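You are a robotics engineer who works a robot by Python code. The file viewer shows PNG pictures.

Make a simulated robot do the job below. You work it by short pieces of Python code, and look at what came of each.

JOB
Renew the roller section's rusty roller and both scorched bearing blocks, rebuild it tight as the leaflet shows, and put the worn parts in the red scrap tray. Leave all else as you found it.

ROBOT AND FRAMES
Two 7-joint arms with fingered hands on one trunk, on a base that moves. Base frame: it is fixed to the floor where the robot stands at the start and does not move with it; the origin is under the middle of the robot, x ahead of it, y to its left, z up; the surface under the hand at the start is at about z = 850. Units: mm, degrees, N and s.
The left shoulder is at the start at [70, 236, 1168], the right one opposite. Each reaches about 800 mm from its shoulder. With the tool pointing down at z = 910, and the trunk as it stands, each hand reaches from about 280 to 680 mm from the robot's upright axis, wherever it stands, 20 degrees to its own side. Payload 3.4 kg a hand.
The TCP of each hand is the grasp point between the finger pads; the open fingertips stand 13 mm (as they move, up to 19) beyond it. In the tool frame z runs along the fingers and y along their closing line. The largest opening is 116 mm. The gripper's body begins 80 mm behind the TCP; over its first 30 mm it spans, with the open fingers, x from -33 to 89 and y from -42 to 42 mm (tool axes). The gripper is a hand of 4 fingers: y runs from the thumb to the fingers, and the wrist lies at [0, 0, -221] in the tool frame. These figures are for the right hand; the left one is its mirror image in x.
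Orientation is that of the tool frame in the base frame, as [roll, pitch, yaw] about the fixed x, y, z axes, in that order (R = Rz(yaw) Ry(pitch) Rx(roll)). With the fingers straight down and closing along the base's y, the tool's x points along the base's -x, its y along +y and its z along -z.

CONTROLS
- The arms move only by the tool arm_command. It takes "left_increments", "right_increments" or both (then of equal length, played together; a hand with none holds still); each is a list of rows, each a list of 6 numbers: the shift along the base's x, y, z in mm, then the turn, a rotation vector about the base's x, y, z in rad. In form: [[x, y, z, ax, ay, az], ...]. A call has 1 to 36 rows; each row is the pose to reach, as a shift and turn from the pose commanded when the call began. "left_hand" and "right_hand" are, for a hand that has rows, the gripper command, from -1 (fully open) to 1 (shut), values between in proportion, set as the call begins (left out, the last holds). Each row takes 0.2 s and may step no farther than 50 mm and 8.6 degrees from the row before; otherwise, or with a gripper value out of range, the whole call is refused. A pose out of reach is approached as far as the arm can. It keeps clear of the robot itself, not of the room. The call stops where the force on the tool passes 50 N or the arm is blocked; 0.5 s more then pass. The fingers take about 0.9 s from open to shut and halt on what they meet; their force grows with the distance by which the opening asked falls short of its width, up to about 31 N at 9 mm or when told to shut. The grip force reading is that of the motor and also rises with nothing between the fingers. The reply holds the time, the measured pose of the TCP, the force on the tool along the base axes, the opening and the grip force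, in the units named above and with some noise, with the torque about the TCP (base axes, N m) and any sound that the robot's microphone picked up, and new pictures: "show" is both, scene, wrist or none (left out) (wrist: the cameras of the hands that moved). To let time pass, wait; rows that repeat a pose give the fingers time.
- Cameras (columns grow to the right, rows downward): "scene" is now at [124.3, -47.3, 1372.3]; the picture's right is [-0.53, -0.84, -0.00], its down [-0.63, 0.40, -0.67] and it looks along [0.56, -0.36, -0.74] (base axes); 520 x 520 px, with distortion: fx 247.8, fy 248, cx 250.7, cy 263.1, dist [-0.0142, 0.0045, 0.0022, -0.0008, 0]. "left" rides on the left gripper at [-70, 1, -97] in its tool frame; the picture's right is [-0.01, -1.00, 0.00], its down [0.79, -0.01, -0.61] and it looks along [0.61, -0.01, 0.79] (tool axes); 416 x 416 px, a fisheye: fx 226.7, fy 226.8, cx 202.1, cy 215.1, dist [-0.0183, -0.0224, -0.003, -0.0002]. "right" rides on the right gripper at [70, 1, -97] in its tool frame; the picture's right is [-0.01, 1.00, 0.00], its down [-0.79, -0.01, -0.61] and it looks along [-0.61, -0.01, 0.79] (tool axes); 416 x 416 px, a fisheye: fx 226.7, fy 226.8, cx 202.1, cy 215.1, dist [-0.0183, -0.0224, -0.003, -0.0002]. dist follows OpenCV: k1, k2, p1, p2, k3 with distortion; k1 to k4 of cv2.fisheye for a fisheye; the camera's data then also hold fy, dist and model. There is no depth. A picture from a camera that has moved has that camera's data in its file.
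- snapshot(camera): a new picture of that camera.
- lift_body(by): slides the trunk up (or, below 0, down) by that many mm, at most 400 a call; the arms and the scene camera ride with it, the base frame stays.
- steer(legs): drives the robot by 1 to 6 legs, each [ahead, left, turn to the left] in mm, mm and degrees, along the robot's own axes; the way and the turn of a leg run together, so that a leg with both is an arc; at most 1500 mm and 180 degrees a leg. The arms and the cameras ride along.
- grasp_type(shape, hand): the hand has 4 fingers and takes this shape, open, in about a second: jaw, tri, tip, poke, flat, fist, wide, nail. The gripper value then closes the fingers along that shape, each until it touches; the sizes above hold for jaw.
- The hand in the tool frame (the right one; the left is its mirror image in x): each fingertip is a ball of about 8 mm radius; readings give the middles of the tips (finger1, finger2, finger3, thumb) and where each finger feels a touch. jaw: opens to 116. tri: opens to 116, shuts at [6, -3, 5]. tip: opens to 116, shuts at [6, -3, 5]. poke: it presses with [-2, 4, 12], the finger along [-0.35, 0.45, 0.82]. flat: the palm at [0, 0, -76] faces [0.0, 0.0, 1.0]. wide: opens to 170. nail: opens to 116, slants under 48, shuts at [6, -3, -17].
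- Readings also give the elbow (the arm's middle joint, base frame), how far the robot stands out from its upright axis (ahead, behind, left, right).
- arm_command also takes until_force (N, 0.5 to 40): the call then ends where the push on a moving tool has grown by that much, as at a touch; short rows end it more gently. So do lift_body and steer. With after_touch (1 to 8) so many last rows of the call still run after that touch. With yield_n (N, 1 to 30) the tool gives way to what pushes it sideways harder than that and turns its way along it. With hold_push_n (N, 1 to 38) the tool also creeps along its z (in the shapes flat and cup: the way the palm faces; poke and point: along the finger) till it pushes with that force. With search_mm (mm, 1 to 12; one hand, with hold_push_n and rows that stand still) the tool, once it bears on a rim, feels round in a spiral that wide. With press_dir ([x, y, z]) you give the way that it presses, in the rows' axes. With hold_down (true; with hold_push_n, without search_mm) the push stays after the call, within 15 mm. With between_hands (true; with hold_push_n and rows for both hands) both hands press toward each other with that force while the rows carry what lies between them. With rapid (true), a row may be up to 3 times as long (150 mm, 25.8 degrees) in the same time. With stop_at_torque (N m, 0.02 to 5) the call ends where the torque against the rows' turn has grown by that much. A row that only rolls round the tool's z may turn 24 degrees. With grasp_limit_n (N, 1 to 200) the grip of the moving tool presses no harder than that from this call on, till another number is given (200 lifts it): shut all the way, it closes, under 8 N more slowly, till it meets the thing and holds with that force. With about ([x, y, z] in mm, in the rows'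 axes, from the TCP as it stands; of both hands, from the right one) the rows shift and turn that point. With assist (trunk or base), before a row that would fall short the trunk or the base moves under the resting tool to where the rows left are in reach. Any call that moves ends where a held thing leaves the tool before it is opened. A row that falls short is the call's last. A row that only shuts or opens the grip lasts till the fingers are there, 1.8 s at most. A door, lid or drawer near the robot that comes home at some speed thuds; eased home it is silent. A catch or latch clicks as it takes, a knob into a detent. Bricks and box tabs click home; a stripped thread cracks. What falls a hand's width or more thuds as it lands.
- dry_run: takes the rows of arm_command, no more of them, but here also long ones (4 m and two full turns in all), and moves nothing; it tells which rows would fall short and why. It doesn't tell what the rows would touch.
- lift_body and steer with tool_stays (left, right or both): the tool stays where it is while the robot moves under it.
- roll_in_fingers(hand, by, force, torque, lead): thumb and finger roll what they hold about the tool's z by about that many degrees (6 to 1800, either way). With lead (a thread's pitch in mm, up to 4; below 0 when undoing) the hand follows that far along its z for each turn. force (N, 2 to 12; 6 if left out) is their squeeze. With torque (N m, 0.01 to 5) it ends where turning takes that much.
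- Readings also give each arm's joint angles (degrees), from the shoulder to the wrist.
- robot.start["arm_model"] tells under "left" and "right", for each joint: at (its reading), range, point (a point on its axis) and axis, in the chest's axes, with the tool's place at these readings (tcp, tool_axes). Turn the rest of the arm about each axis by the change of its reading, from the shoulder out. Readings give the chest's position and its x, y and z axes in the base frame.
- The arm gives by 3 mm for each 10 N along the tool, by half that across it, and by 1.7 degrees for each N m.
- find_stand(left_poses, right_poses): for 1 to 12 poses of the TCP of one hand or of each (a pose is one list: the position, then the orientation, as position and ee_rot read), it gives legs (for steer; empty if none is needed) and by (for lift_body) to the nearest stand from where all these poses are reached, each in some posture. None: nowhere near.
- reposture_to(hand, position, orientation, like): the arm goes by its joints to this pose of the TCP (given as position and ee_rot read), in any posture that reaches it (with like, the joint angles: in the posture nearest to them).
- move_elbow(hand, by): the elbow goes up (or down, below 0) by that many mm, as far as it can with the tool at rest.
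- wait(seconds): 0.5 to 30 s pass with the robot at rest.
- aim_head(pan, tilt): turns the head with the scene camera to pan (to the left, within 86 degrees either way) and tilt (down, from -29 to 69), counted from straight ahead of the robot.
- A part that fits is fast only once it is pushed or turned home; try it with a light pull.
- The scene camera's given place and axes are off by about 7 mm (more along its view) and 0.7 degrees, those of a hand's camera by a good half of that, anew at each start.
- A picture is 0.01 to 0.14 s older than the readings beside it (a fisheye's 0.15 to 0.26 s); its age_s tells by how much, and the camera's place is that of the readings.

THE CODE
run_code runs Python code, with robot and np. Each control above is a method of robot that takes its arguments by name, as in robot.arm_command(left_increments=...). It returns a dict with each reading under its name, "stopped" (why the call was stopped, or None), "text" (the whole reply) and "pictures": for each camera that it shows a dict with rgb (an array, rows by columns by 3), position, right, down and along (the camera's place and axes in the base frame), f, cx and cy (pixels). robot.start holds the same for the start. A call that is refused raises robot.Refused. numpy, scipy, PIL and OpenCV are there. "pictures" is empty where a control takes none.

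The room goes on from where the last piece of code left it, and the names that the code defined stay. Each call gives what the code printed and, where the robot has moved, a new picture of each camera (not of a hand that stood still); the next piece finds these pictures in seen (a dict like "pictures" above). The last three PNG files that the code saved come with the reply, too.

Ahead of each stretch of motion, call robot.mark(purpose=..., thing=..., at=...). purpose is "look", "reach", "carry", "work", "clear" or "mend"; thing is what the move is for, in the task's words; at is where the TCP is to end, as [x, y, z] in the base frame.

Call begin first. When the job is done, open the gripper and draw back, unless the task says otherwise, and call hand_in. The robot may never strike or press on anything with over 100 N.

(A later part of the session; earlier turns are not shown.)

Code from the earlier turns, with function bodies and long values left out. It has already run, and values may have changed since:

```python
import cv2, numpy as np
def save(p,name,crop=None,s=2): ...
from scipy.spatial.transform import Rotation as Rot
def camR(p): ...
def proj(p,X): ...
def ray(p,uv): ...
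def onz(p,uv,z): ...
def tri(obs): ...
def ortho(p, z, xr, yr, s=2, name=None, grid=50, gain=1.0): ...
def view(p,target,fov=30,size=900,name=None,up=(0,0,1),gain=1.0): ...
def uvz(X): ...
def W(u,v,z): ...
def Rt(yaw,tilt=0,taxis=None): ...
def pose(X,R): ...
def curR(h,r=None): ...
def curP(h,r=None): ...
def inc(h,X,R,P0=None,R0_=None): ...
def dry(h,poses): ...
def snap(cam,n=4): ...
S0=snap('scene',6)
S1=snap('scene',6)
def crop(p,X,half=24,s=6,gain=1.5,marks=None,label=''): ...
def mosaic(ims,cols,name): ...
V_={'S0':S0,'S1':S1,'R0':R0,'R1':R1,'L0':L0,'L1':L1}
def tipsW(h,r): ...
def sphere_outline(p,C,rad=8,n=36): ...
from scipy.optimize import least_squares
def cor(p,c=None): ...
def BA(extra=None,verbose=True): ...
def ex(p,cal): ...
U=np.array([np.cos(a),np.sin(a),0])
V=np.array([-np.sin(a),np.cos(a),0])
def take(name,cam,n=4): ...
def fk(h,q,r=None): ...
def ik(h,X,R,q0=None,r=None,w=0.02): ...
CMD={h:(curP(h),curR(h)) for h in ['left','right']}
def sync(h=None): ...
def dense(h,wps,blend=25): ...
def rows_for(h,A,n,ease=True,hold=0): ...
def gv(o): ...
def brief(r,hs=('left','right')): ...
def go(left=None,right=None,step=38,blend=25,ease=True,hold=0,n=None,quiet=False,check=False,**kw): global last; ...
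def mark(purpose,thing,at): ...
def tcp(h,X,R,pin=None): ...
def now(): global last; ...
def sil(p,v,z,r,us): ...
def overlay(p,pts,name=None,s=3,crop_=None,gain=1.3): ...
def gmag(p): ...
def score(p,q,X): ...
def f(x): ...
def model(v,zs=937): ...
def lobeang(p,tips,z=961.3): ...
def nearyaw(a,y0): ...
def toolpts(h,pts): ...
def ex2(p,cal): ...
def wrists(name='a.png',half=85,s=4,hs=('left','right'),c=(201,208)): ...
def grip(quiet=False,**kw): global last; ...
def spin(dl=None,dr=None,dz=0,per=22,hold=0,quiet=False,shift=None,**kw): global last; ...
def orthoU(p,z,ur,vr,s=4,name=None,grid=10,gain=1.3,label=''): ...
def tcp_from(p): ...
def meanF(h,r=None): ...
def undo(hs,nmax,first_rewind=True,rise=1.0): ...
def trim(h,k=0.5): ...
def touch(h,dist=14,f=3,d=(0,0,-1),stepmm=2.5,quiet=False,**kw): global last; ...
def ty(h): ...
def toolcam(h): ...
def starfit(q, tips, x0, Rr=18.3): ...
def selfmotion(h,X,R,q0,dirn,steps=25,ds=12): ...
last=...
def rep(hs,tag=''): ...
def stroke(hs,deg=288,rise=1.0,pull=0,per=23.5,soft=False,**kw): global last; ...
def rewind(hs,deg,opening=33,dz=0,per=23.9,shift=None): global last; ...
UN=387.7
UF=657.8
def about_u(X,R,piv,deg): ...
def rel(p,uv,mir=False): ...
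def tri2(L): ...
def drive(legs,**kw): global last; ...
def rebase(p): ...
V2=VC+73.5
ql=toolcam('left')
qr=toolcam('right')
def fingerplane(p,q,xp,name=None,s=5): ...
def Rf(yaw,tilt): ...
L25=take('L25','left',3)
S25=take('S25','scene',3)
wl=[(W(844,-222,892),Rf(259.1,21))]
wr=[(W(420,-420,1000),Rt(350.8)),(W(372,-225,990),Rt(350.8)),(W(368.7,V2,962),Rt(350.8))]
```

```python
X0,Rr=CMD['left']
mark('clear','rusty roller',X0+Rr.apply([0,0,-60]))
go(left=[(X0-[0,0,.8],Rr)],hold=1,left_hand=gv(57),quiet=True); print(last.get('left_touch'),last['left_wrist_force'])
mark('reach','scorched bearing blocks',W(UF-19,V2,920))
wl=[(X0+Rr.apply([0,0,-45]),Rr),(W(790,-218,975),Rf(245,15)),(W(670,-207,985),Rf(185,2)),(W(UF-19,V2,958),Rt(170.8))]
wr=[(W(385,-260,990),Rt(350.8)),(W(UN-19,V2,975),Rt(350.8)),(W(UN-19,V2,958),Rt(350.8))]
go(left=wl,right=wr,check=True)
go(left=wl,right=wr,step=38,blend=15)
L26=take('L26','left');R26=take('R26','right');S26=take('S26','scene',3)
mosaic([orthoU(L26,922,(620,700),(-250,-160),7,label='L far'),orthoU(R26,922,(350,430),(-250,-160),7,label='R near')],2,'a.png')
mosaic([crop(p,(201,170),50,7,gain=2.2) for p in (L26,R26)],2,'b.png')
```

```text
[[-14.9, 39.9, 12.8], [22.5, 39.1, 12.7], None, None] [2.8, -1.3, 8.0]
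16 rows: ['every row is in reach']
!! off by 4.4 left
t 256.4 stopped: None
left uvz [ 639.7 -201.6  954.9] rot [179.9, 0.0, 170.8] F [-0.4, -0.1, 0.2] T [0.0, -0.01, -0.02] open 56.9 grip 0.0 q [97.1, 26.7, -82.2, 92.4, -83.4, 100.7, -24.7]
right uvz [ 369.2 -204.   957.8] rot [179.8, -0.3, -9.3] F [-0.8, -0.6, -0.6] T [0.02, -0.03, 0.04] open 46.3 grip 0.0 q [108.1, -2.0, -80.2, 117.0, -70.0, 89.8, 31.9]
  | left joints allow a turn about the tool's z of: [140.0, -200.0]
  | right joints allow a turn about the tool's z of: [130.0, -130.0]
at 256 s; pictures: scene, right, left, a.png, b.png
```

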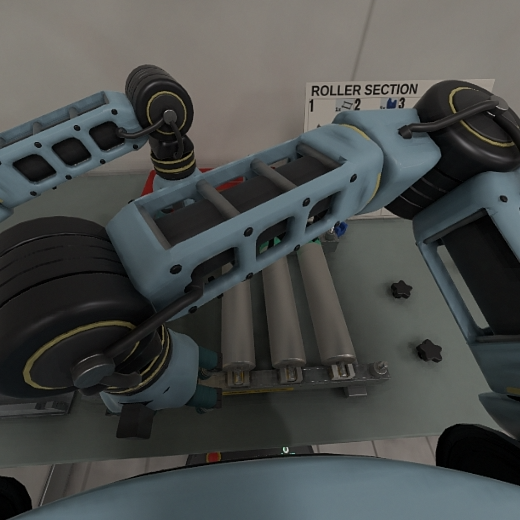

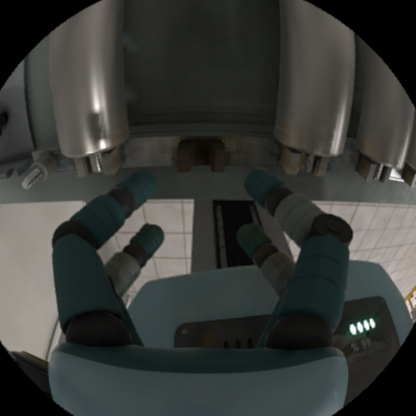

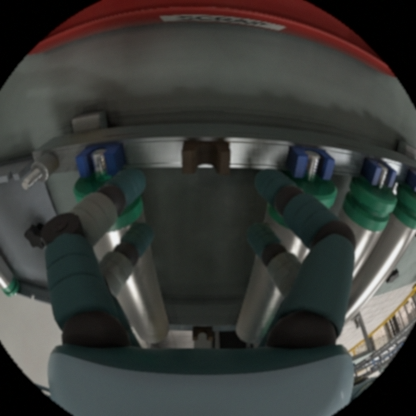

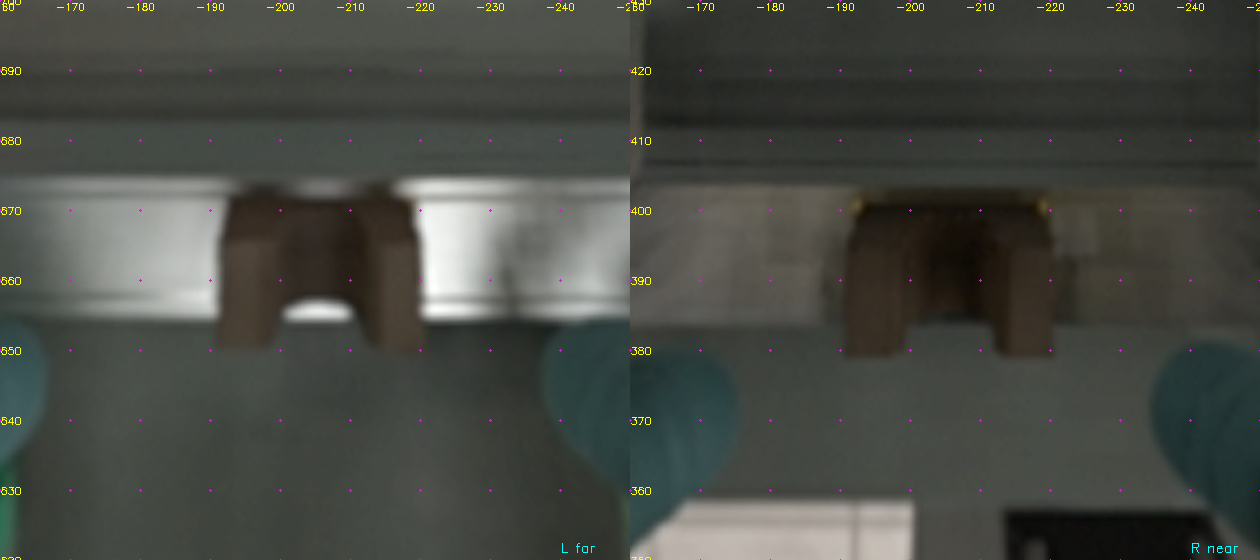

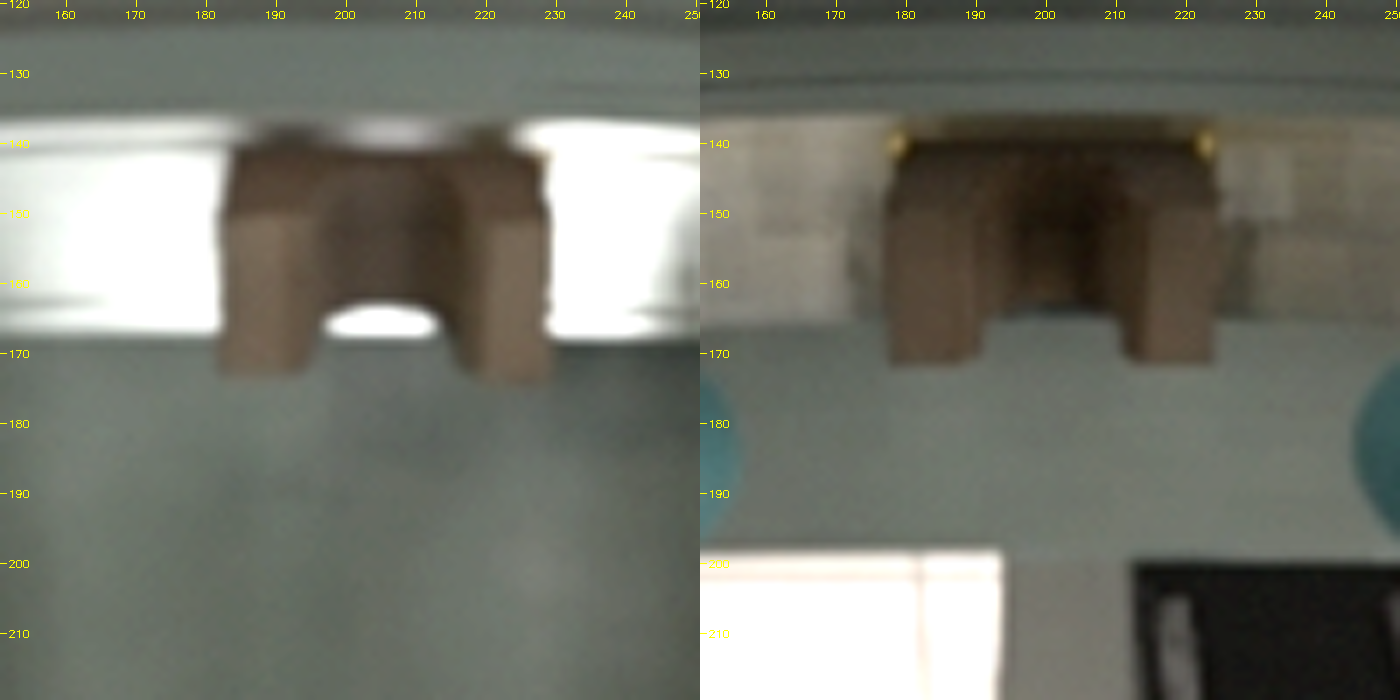

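```python
print(rebase(L26),rebase(R26))
PF=W(658,-205.8,922); PN=W(387.6,-205.5,922)
tl=PF+W(-19,0,-2.5); tr=PN+W(-19,0,-2.5)
go(left=[(tl,Rt(170.8))],right=[(tr,Rt(350.8))],n=4,hold=1,left_hand=gv(42),right_hand=gv(42))
L27=take('L27','left',3);R27=take('R27','right',3)
grip(left_hand=gv(16),right_hand=gv(16),grasp_limit_n=16); print(last['left_fingertips'],last['right_fingertips'])
L28=take('L28','left',3);R28=take('R28','right',3)
mosaic([crop(p,(201,190),65,5,gain=2.2) for p in (L27,R27,L28,R28)],2,'a.png')
```

```text
[ 640.4 -202.9  953.6] [ 368.4 -205.8  958. ]
t 257.9 stopped: None
left uvz [ 638.8 -205.2  920.8] rot [179.9, 0.0, 170.8] F [-0.9, 0.0, 0.1] T [-0.02, 0.01, 0.01] open 40.5 grip 0.0 q [94.0, 27.1, -84.2, 94.3, -86.1, 97.4, -23.8]
right uvz [ 369.4 -205.3  920.9] rot [-179.9, -0.4, -9.3] F [-0.2, 0.0, 7.1] T [0.02, -0.11, 0.08] open 41.1 grip 0.0 q [105.6, -2.1, -85.6, 119.5, -75.1, 85.8, 33.1]
  | right_touch: [[16.6, 32.2, 13.9], -, -, [18.1, -31.3, 13.6]]
  | left joints allow a turn about the tool's z of: [140.0, -200.0]
  | right joints allow a turn about the tool's z of: [130.0, -130.0]
t 259.1 stopped: None
left uvz [ 639.  -205.   920.9] rot [179.9, 0.0, 170.8] F [0.3, -0.2, -0.2] T [-0.04, -0.03, -0.01] open 23.4 grip 16.0 q [94.0, 27.1, -84.2, 94.3, -86.1, 97.4, -23.8]
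right uvz [ 369.5 -205.2  920.5] rot [179.8, -0.2, -9.4] F [0.3, -0.2, 5.1] T [-0.13, -0.05, 0.03] open 23.5 grip 16.1 q [105.6, -2.4, -85.7, 119.2, -74.9, 86.0, 33.0]
  | left_mean force: [-0.15, -0.14, 0.02]
  | left_touch: [[-18.5, 15.3, 4.1], -, -, [-18.7, -14.4, 3.9]]
  | right_mean force: [0.1, 0.51, 6.37]
  | right_touch: [[18.0, 16.3, 6.3], -, -, [19.0, -15.6, 3.8]]
  | left joints allow a turn about the tool's z of: [140.0, -200.0]
  | right joints allow a turn about the tool's z of: [130.0, -130.0]
[[-19.2, 20.1, 5.2], [18.9, 5.6, 0.3], [19.4, -5.9, -0.3], [-19.1, -19.9, 4.5]] [[19.3, 20.2, 3.3], [-19.3, 6.2, -0.2], [-18.9, -5.1, -0.4], [19.3, -20.5, 5.1]]
at 259 s; pictures: scene, right, left, a.png
```

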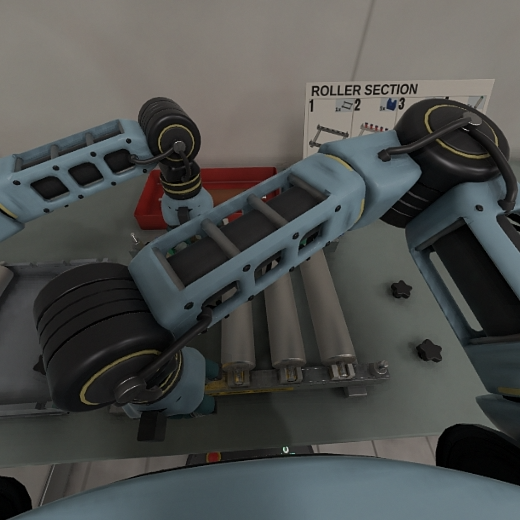

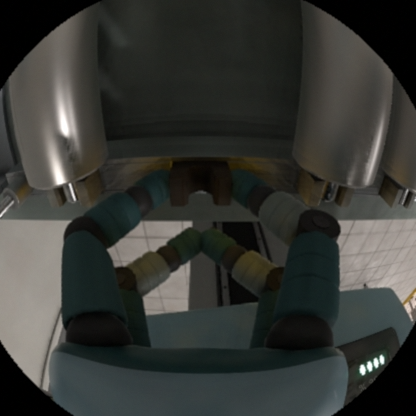

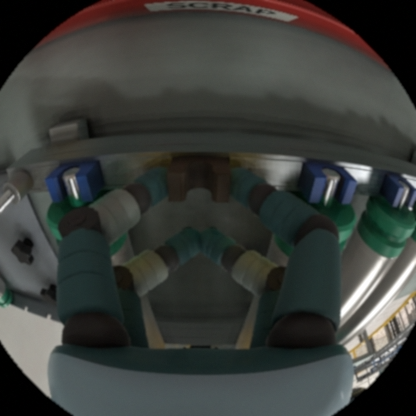

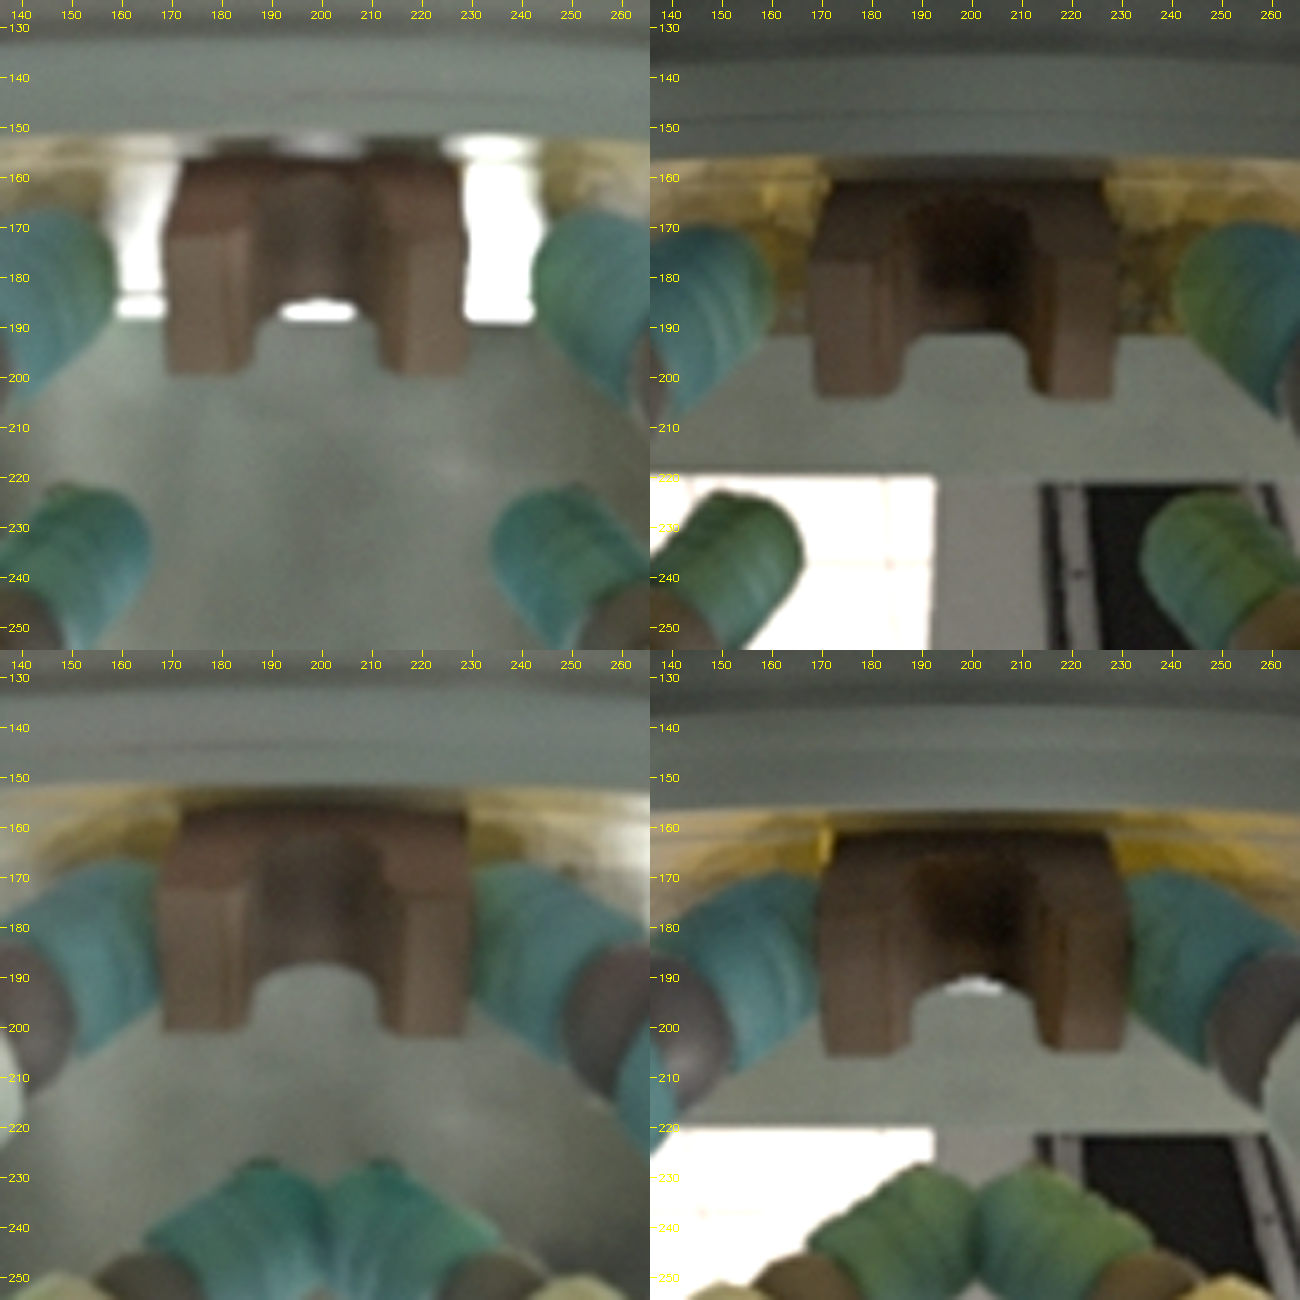

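```python
SEAT={'F':(CMD['left'][0].copy(),curP('left').copy()),'N':(CMD['right'][0].copy(),curP('right').copy())}
mark('work','scorched bearing blocks',CMD['right'][0]+[0,0,40])
go(left=[(CMD['left'][0]+[0,0,10],CMD['left'][1])],right=[(CMD['right'][0]+[0,0,10],CMD['right'][1])],n=3,ease=False,hold=1)
if max(abs(last[h+'_wrist_force'][2]) for h in ('left','right'))<5:
    go(left=[(CMD['left'][0]+[0,0,45],CMD['left'][1])],right=[(CMD['right'][0]+[0,0,45],CMD['right'][1])],n=4)
L29=take('L29','left');R29=take('R29','right')
mosaic([crop(p,(201,165),55,6,gain=2.2) for p in (L29,R29)],2,'a.png')
mosaic([orthoU(L29,906.5,(620,700),(-250,-160),7,label='L far'),orthoU(R29,906.5,(350,430),(-250,-160),7,label='R near',gain=2.2)],2,'b.png')
```

```text
!! off by 3.0 left
t 260.2 stopped: None
left uvz [ 641.1 -207.1  931.3] rot [179.9, -0.1, 170.8] F [-0.9, -1.1, -0.3] T [0.02, 0.01, -0.03] open 23.2 grip 15.8 q [94.9, 26.8, -83.5, 93.6, -85.3, 98.4, -24.0]
right uvz [ 369.7 -203.7  928.4] rot [179.9, -0.1, -9.4] F [-0.6, 0.4, -1.3] T [0.02, -0.02, -0.03] open 23.1 grip 15.9 q [106.2, -2.2, -84.3, 118.7, -73.6, 86.9, 32.7]
  | left_touch: [[-19.4, 15.7, 3.4], -, -, [-18.4, -14.9, 4.1]]
  | right_touch: [[18.6, 14.3, 4.7], -, -, [19.3, -15.2, 3.8]]
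  | left joints allow a turn about the tool's z of: [140.0, -200.0]
  | right joints allow a turn about the tool's z of: [130.0, -130.0]
!! off by 3.9 left
t 261.5 stopped: None
left uvz [ 637.5 -204.6  977.9] rot [179.9, 0.0, 170.8] F [0.4, -1.4, 0.1] T [-0.02, -0.01, 0.03] open 22.9 grip 16.4 q [98.9, 25.7, -80.6, 91.2, -81.7, 103.1, -24.3]
right uvz [ 368.3 -203.6  974.7] rot [179.9, -0.1, -9.4] F [0.2, 0.0, -0.1] T [0.0, 0.0, 0.03] open 23.0 grip 15.9 q [109.3, -1.9, -77.9, 115.7, -68.0, 91.6, 31.5]
  | left_touch: [[-18.8, 15.3, 3.6], -, -, [-19.5, -14.8, 3.3]]
  | right_touch: [[19.1, 14.5, 4.3], -, -, [18.8, -14.9, 4.0]]
  | left joints allow a turn about the tool's z of: [140.0, -200.0]
  | right joints allow a turn about the tool's z of: [130.0, -130.0]
at 262 s; pictures: scene, right, left, a.png, b.png
```

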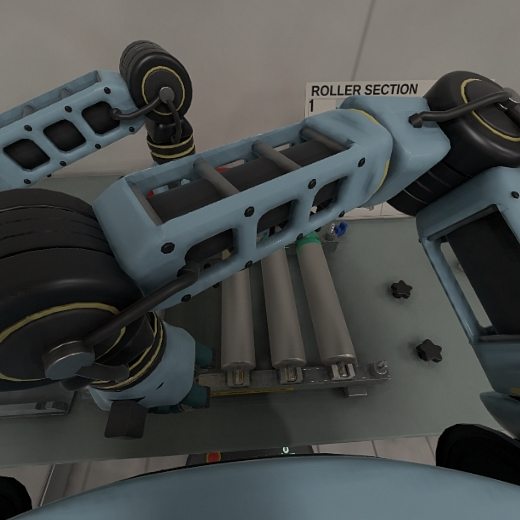

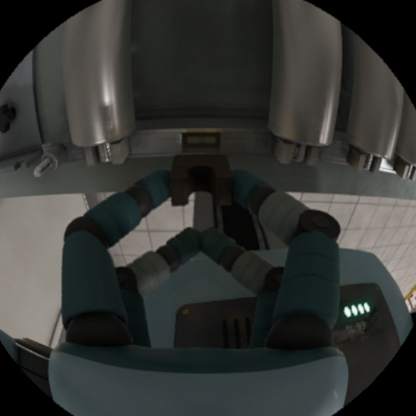

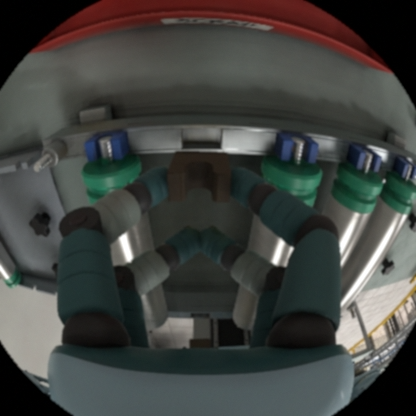

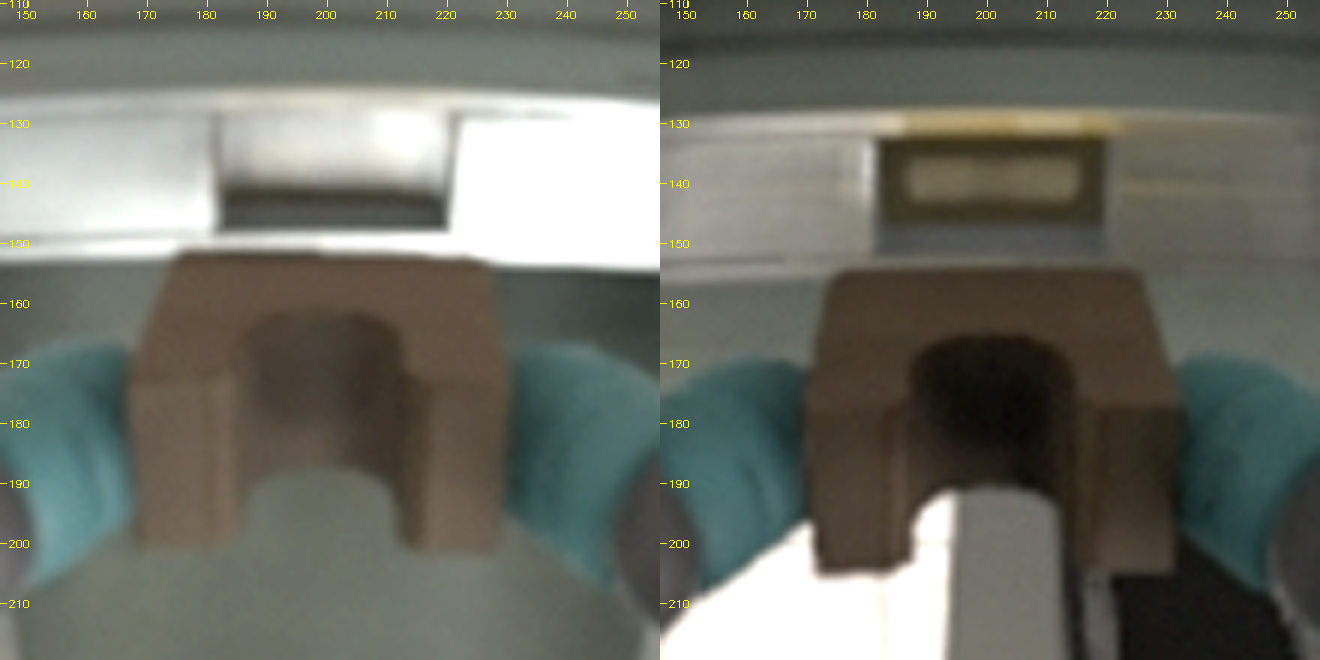

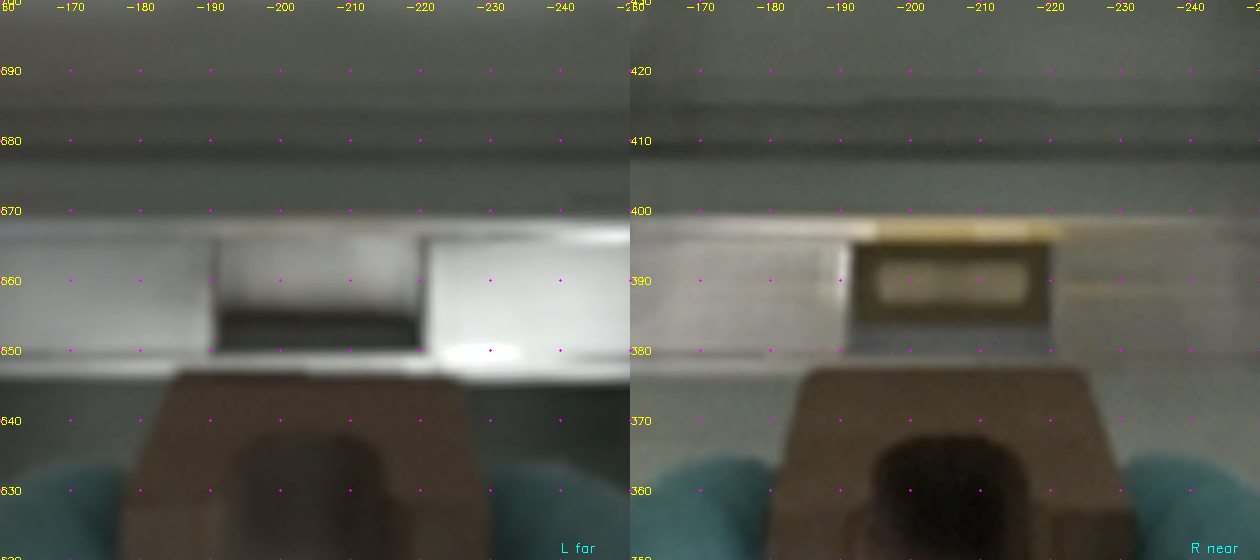

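```python
trim('left',.4);trim('right',.4)
wl=[(W(720,-160,980),Rf(170.8,5)),(W(778,-140,955),Rf(170.8,9))]
wr=[(W(450,-280,995),Rt(350.8)),(W(700,-335,985),Rf(350.8,6)),(W(778,-335,955),Rf(350.8,10))]
go(left=wl,right=wr,check=True)
mark('carry','scorched bearing blocks',W(780,-335,900))
go(left=wl,right=wr,step=42)
L30=take('L30','left',3);R30=take('R30','right',3);S30=take('S30','scene',3)
mosaic([orthoU(L30,878,(740,920),(-260,-30),3,grid=20,label='L878'),orthoU(R30,878,(740,920),(-430,-200),3,grid=20,label='R878'),orthoU(L30,900,(740,920),(-260,-30),3,grid=20,label='L900'),orthoU(R30,900,(740,920),(-430,-200),3,grid=20,label='R900')],2,'a.png')
```

```text
14 rows: ['every row is in reach']
t 264.8 stopped: None
left uvz [ 778.7 -139.5  956.3] rot [179.8, 8.9, 170.7] F [-1.0, -0.7, -0.2] T [0.03, 0.03, 0.0] open 22.3 grip 16.1 q [97.4, 21.4, -84.3, 62.8, -93.8, 93.7, -50.2]
right uvz [ 778.2 -337.1  953.6] rot [179.6, -9.8, -9.2] F [-0.2, 0.3, 0.0] T [-0.03, 0.0, 0.01] open 22.8 grip 15.5 q [98.7, 12.1, -86.5, 59.1, -93.2, 92.4, -41.7]
  | left_touch: [[-19.4, 14.1, 3.9], -, -, [-18.6, -15.5, 3.1]]
  | right_touch: [[19.8, 15.4, 3.9], -, -, [19.1, -14.8, 3.6]]
  | left joints allow a turn about the tool's z of: [120.0, -220.0]
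  | right joints allow a turn about the tool's z of: [210.0, -130.0]
at 265 s; pictures: scene, right, left, a.png
```

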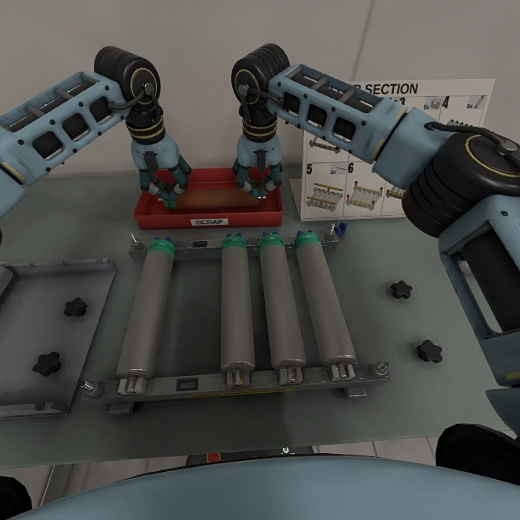

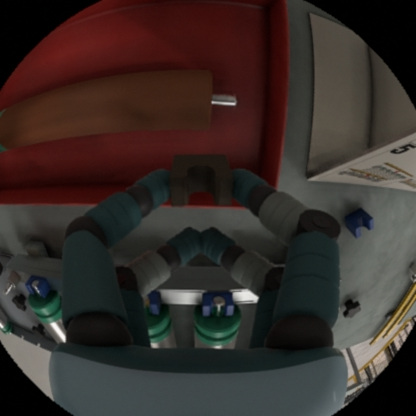

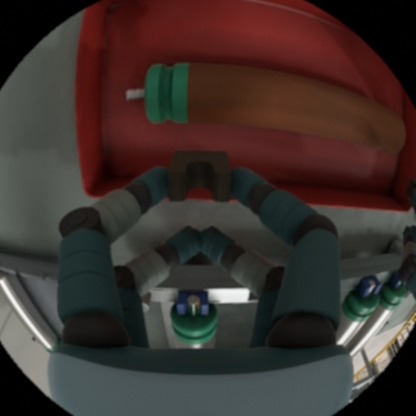

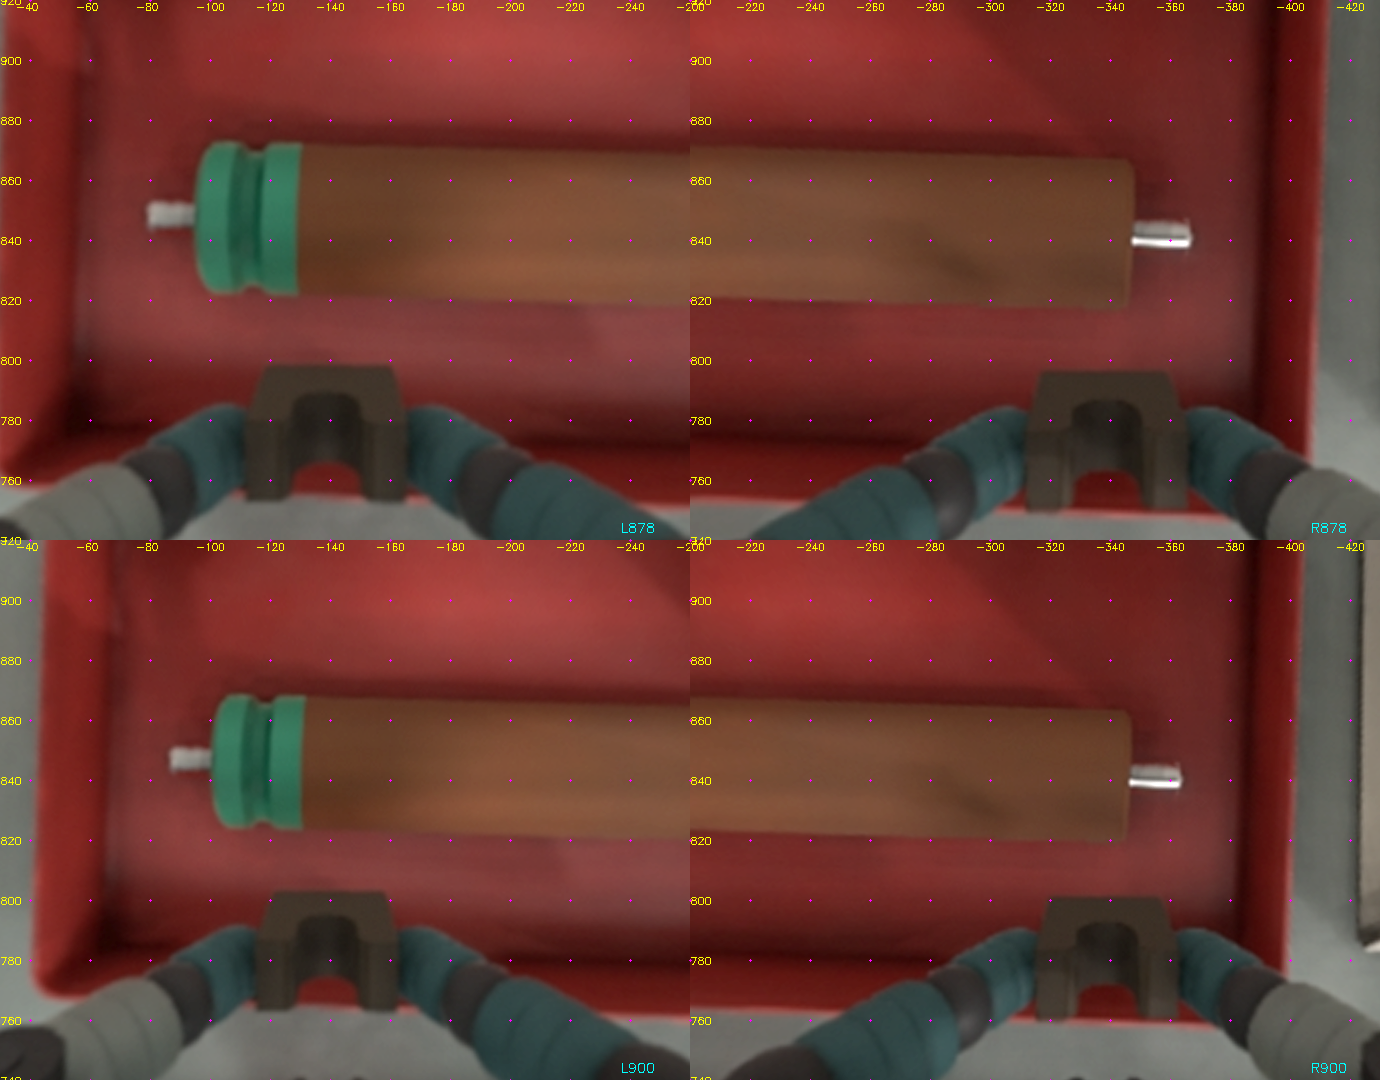

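```python
def onplane(q,uv,axis,val):
    r=ray(q,uv); return q['position']+r*(val-q['position'][axis])/r[axis]
def blockfit(q,pts,sgn,w=29.5,t=16,hh=None,x0=None):
    # pts: dict of corner name -> pixel. n/f = near/far face (to the camera), t/b = top/bottom, l/r = picture left/right
    def corners(x):
        out={}
        for k in pts:
            loc=np.array([(t/2 if k[0]=='n' else -t/2)*sgn,(x[7]/2 if k[2]=='r' else -x[7]/2)*sgn,0 if k[1]=='t' else x[6]])
            out[k]=x[:3]+Rot.from_rotvec(np.radians(x[3:6])).apply(loc)
        return out
    def f(x):
        c=corners(x); return np.r_[np.concatenate([proj(q,c[k])[0]-pts[k] for k in pts]),(x[7]-w)/.1,((x[6]-hh)/.2 if hh else 0),x[3:6]/15]
    s=least_squares(f,np.r_[[19*sgn,0,-3] if x0 is None else x0,0,0,0,30,w]); return s.x.round(1),s.fun[:2*len(pts)].round(1)
print(blockfit(ql,{'ntl':(167.5,173),'ntr':(230.5,173.5),'ftl':(168.5,200.5),'ftr':(228.5,201.5),'nbl':(174.5,151.3),'nbr':(226.5,152.3)},-1))
print(blockfit(qr,{'ntl':(170,177.5),'ntr':(232.5,177.3),'ftl':(171.5,205.3),'ftr':(231,204.7),'nbl':(174.5,154.7),'nbr':(225,154.2)},1))
```

```text
(array([-18.9,   0.9,  -1.8,   1.3,  -1. ,   0.2,  26.2,  29.5]), array([-0.4, -0.5,  0.1,  0.1,  0.9,  0.2, -0.4,  0.3, -0.2,  0. ,  0. ,
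       -0.1]))
(array([18.5,  0.4, -1.5,  2.1, -0.6,  0.6, 29. , 29.5]), array([-0.1, -0. ,  0.3, -0.4,  0.5,  0.3, -0.8,  0.2, -0.1, -0.1,  0.2,
        0. ]))
at 265 s; pictures: none, as the robot has not moved
```

```python
rebase(L30);rebase(R30)
wl=[(W(764,-140,925),Rt(170.8)),(W(764,-140,882),Rt(170.8))]
wr=[(W(761,-335,925),Rt(350.8)),(W(761,-335,882),Rt(350.8))]
go(left=wl,right=wr,check=True)
go(left=wl,right=wr,n=7,blend=8,hold=1)
mark('clear','scorched bearing blocks',W(761,-335,950))
go(left=[CMD['left']],right=[CMD['right']],n=2,left_hand=gv(46),right_hand=gv(46))
wrists(half=100,s=3)
```

```text
5 rows: ['every row is in reach']
t 266.8 stopped: None
left uvz [ 762.7 -139.9  882.1] rot [179.8, 0.0, 170.7] F [-0.2, 0.0, 0.8] T [0.01, 0.0, -0.02] open 22.3 grip 16.1 q [90.7, 18.9, -86.2, 57.7, -91.9, 93.7, -52.7]
right uvz [ 762.3 -333.5  883.8] rot [179.9, -0.1, -9.3] F [-0.4, -0.6, -0.5] T [0.05, 0.02, 0.0] open 21.9 grip 16.1 q [91.6, 8.2, -87.9, 51.2, -90.6, 92.6, -45.4]
  | left_touch: [[-19.5, 15.3, 3.7], -, -, [-18.7, -14.9, 4.6]]
  | right_touch: [[19.1, 14.6, 4.3], -, -, [18.7, -15.2, 4.1]]
  | left joints allow a turn about the tool's z of: [110.0, -220.0]
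  | right joints allow a turn about the tool's z of: [220.0, -120.0]
t 268.1 stopped: None
left uvz [ 762.6 -139.9  882.2] rot [179.8, 0.0, 170.7] F [0.0, 0.6, -0.1] T [-0.01, 0.03, 0.0] open 45.7 grip 0.1 q [90.7, 18.9, -86.2, 57.7, -91.9, 93.7, -52.7]
right uvz [ 762.4 -333.5  884. ] rot [179.9, -0.2, -9.4] F [-0.2, 0.3, 0.4] T [0.01, -0.01, 0.02] open 45.7 grip 0.1 q [91.6, 8.2, -87.9, 51.2, -90.6, 92.6, -45.4]
  | left_mean force: [0.05, -0.09, -0.18]
  | right_mean force: [-0.19, -0.16, -0.02]
  | left joints allow a turn about the tool's z of: [110.0, -220.0]
  | right joints allow a turn about the tool's z of: [220.0, -120.0]
at 268 s; pictures: scene, right, left, a.png
```

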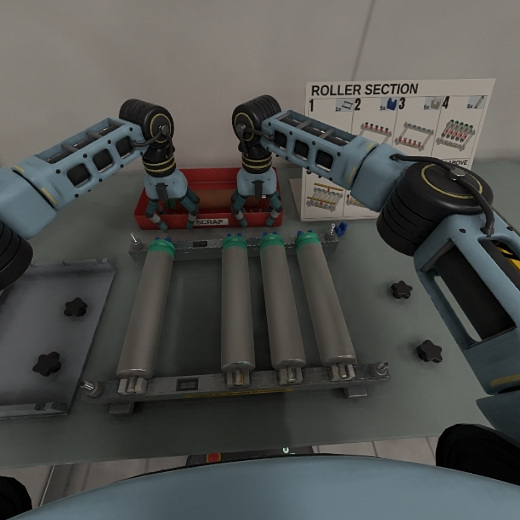

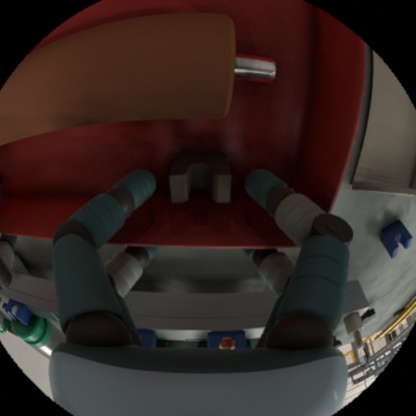

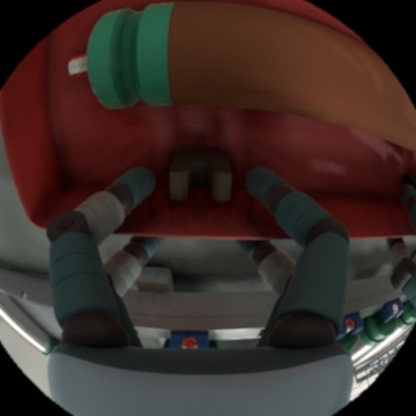

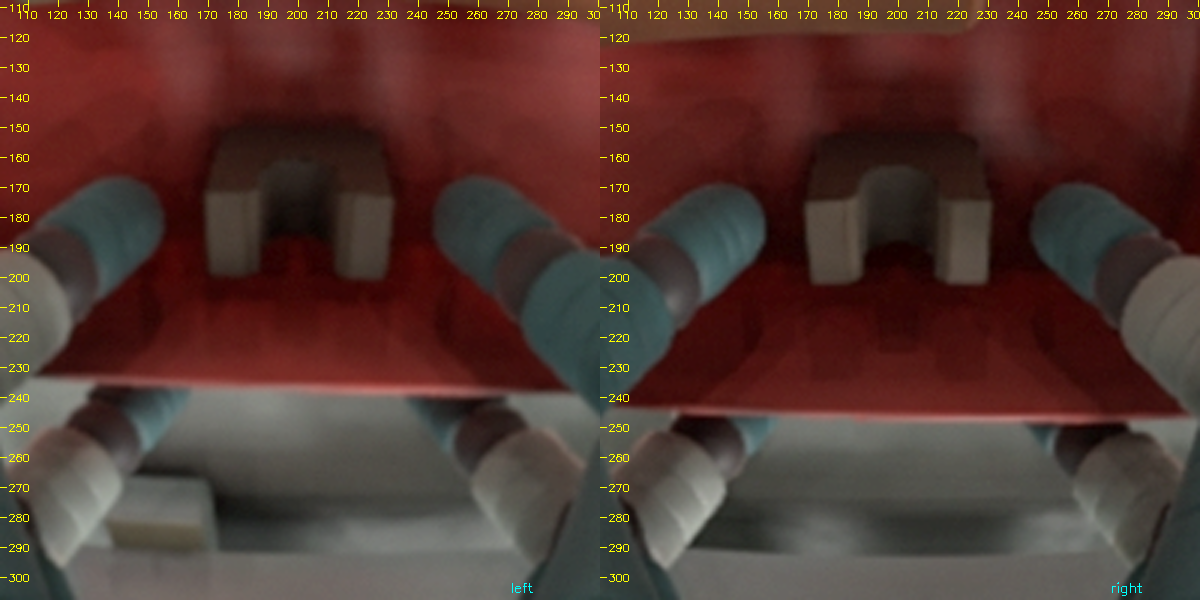

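```python
R31=take('R31','right',4)
def boxpts(c,ang,w=29.5,t=16,hh=28,n=8):
    # c: top centre (base), ang: direction of the width axis (deg, base)
    e=np.array([np.cos(np.radians(ang)),np.sin(np.radians(ang)),0]); g=np.array([-e[1],e[0],0]); out=[]
    C=[c+a*e*w/2+b*g*t/2 for a,b in [(1,1),(1,-1),(-1,-1),(-1,1)]]
    for i in range(4):
        for s in np.linspace(0,1,n): out+= [C[i]+s*(C[(i+1)%4]-C[i]),C[i]-[0,0,hh*s]]
    return np.array(out)
Xb0=W(722,-537,870); Xw0=W(592,-790,870)
mosaic([crop(cor(V_[v]),Xb0,24,8,gain=2.2,label=v) for v in ['R1','R12','R30','R31','R21','S25']],3,'a.png')
mosaic([crop(cor(V_[v]),Xw0,48,4,gain=1.3,label=v) for v in ['R1','R12','R18','R22','R23','R24']],3,'b.png')
```

```text
at 268 s; pictures: a.png, b.png
```

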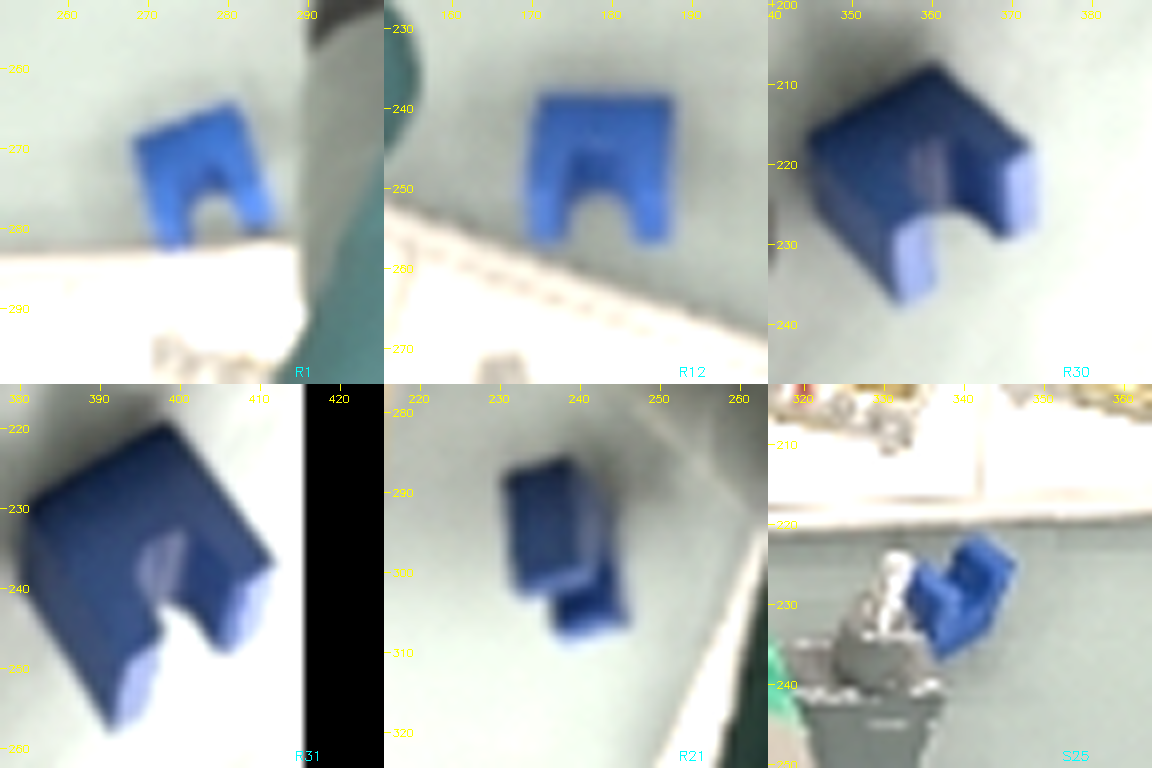

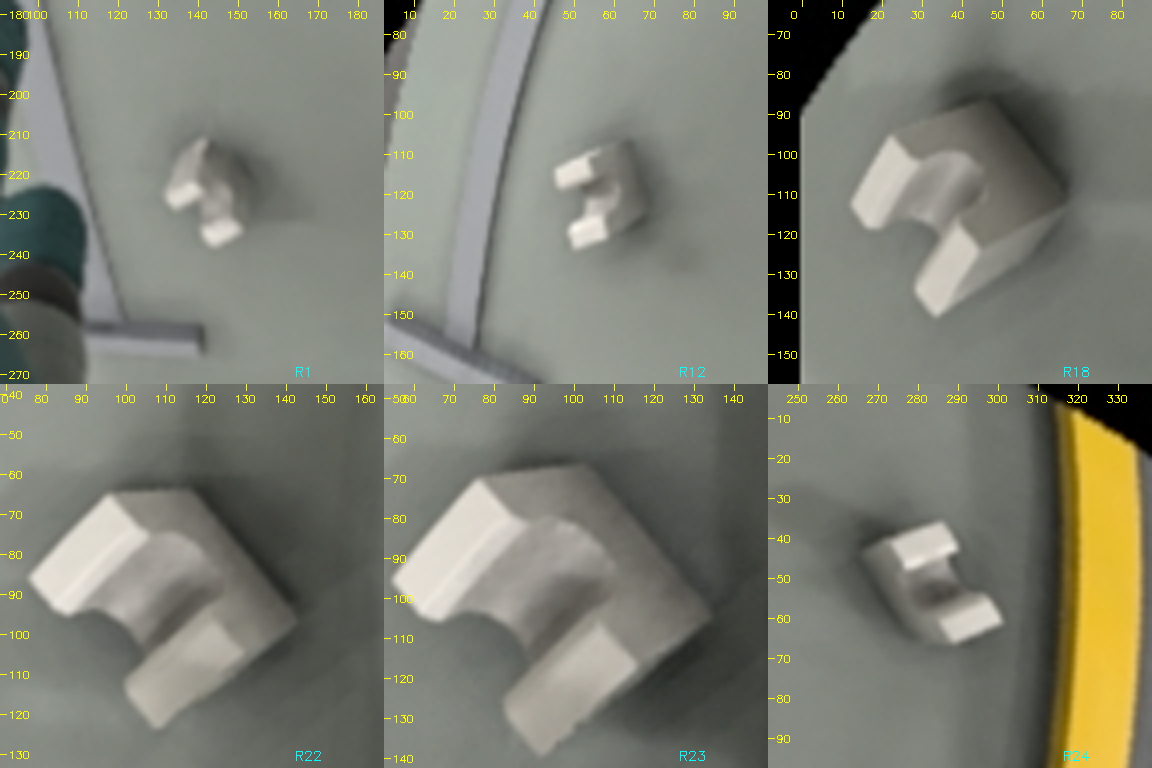

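```python
def quad(v,pts,z):
    X=np.array([uvz(onz(cor(V_[v]),p,z)) for p in pts]); return X
for v,pts in [('R23',[(77,70),(55.5,95),(92,139.5),(116,116.5)]),('R22',[(97,64.5),(76.5,85.5),(108,123.5),(130,104)])]:
    X=quad(v,pts,878); d=(X[0]+X[1]-X[2]-X[3])/2; print('white',v,X.mean(0),np.linalg.norm(d),np.linalg.norm(X[0]-X[1]),np.degrees(np.arctan2(d[1],d[0])))
X=quad('R23',[(102.5,66.5),(134,104)],850); print(X,np.linalg.norm(X[0]-X[1]))
X=quad('R30',[(355.5,228),(356,238),(373.5,228),(372.5,217.5)],878); d=(X[0]+X[1]-X[2]-X[3])/2; print('blue',X.mean(0),np.linalg.norm(d),np.degrees(np.arctan2(d[1],d[0])))
for v,pts in [('R30',[(344,216),(360.5,207)]),('R31',[(381,229),(398,219)]),('R12',[(187.8,238.3),(170.7,238.3)]),('R1',[(280.7,264),(268,268.7)])]:
    X=quad(v,pts,850); d=X[0]-X[1]; print(v,X.mean(0),np.linalg.norm(d),np.degrees(np.arctan2(d[1],d[0])))
# leaflet
print('leaflet base',[uvz(onz(cor(S30),p,850)) for p in [(299.5,221),(400,218)]])
print(tri([(cor(S30),(306,83)),(cor(S1),(150,140)),(cor(S0),(274.5,112))]))
X=tri([(cor(S30),(306,83)),(cor(S1),(150,140)),(cor(S0),(274.5,112))])[0]; print(uvz(X))
```

```text
white R23 [ 589.95  -784.975  878.   ] 29.289119140049237 15.67067324654563 33.22888986656775
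white R22 [ 589.875 -784.45   878.   ] 29.219899041577772 15.947727110782935 33.200604335205966
[[ 606.6 -783.2  850. ]
 [ 582.4 -799.3  850. ]] 29.06630351455099
blue [ 721.675 -533.025  878.   ] 29.002499892250626 116.96262537855392
R30 [ 729.4 -528.6  850. ] 28.26446532308724 116.92767785104039
R31 [ 725.25 -527.85  850.  ] 26.61766330841233 118.00917670801385
R12 [ 710.8 -537.6  850. ] 29.372095601097318 119.35775354279123
R1 [ 714.05 -537.45  850.  ] 28.342547521350227 119.36876560867785
leaflet base [array([ 769.9, -447.5,  850. ]), array([ 764.6, -714.2,  850. ])]
(array([ 836.7, -592.5, 1110.5]), [array([ 0.2, -0.4]), array([-0.3, -0.4]), array([0. , 0.7])])
[ 920.7 -451.1 1110.5]
at 268 s; pictures: none, as the robot has not moved
```

```python
def ev(ang): return np.cos(np.radians(ang))*U+np.sin(np.radians(ang))*V
XB=W(721.3,-533,878); YB=378.8
tb=XB-19*ev(28)
wl=[(W(764,-140,945),Rt(170.8)),(W(700,-40,990),Rt(205)),(W(540,190,985),Rt(335)),(W(510,218,950),Rt(350.8))]
wr=[(W(761,-335,950),Rt(350.8)),(W(735,-420,985),Rt(362)),(tb+[0,0,95],Rt(YB)),(tb+[0,0,42],Rt(YB))]
go(left=wl,right=wr,check=True)
mark('reach','new blue bearing block',tb)
go(left=wl,right=wr,step=46,blend=18,left_hand=gv(66),right_hand=gv(44))
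L32=take('L32','left');R32=take('R32','right');S32=take('S32','scene',3)
mosaic([crop(R32,(201,165),50,7,gain=1.8),orthoU(R32,878,(670,770),(-583,-483),7)],2,'a.png')
orthoU(L32,880,(350,680),(150,290),3,'b.png',grid=20)
```

```text
30 rows: ['every row is in reach']
!! off by 3.9 right
t 273.7 stopped: None
left uvz [509.6 219.  952.8] rot [179.6, 0.1, -9.0] F [0.7, 0.1, -0.1] T [0.01, 0.01, 0.01] open 65.6 grip 0.1 q [96.2, 98.4, -78.9, 106.1, -85.6, 106.7, 97.2]
right uvz [ 705.9 -538.4  920.9] rot [-179.8, -0.2, 18.8] F [0.4, -0.2, 0.1] T [0.0, 0.02, 0.0] open 44.5 grip 0.1 q [94.7, 49.5, -85.9, 86.4, -87.3, 97.5, -79.5]
  | left joints allow a turn about the tool's z of: [260.0, -70.0]
  | right joints allow a turn about the tool's z of: [250.0, -90.0]
at 274 s; pictures: scene, right, left, a.png, b.png
```

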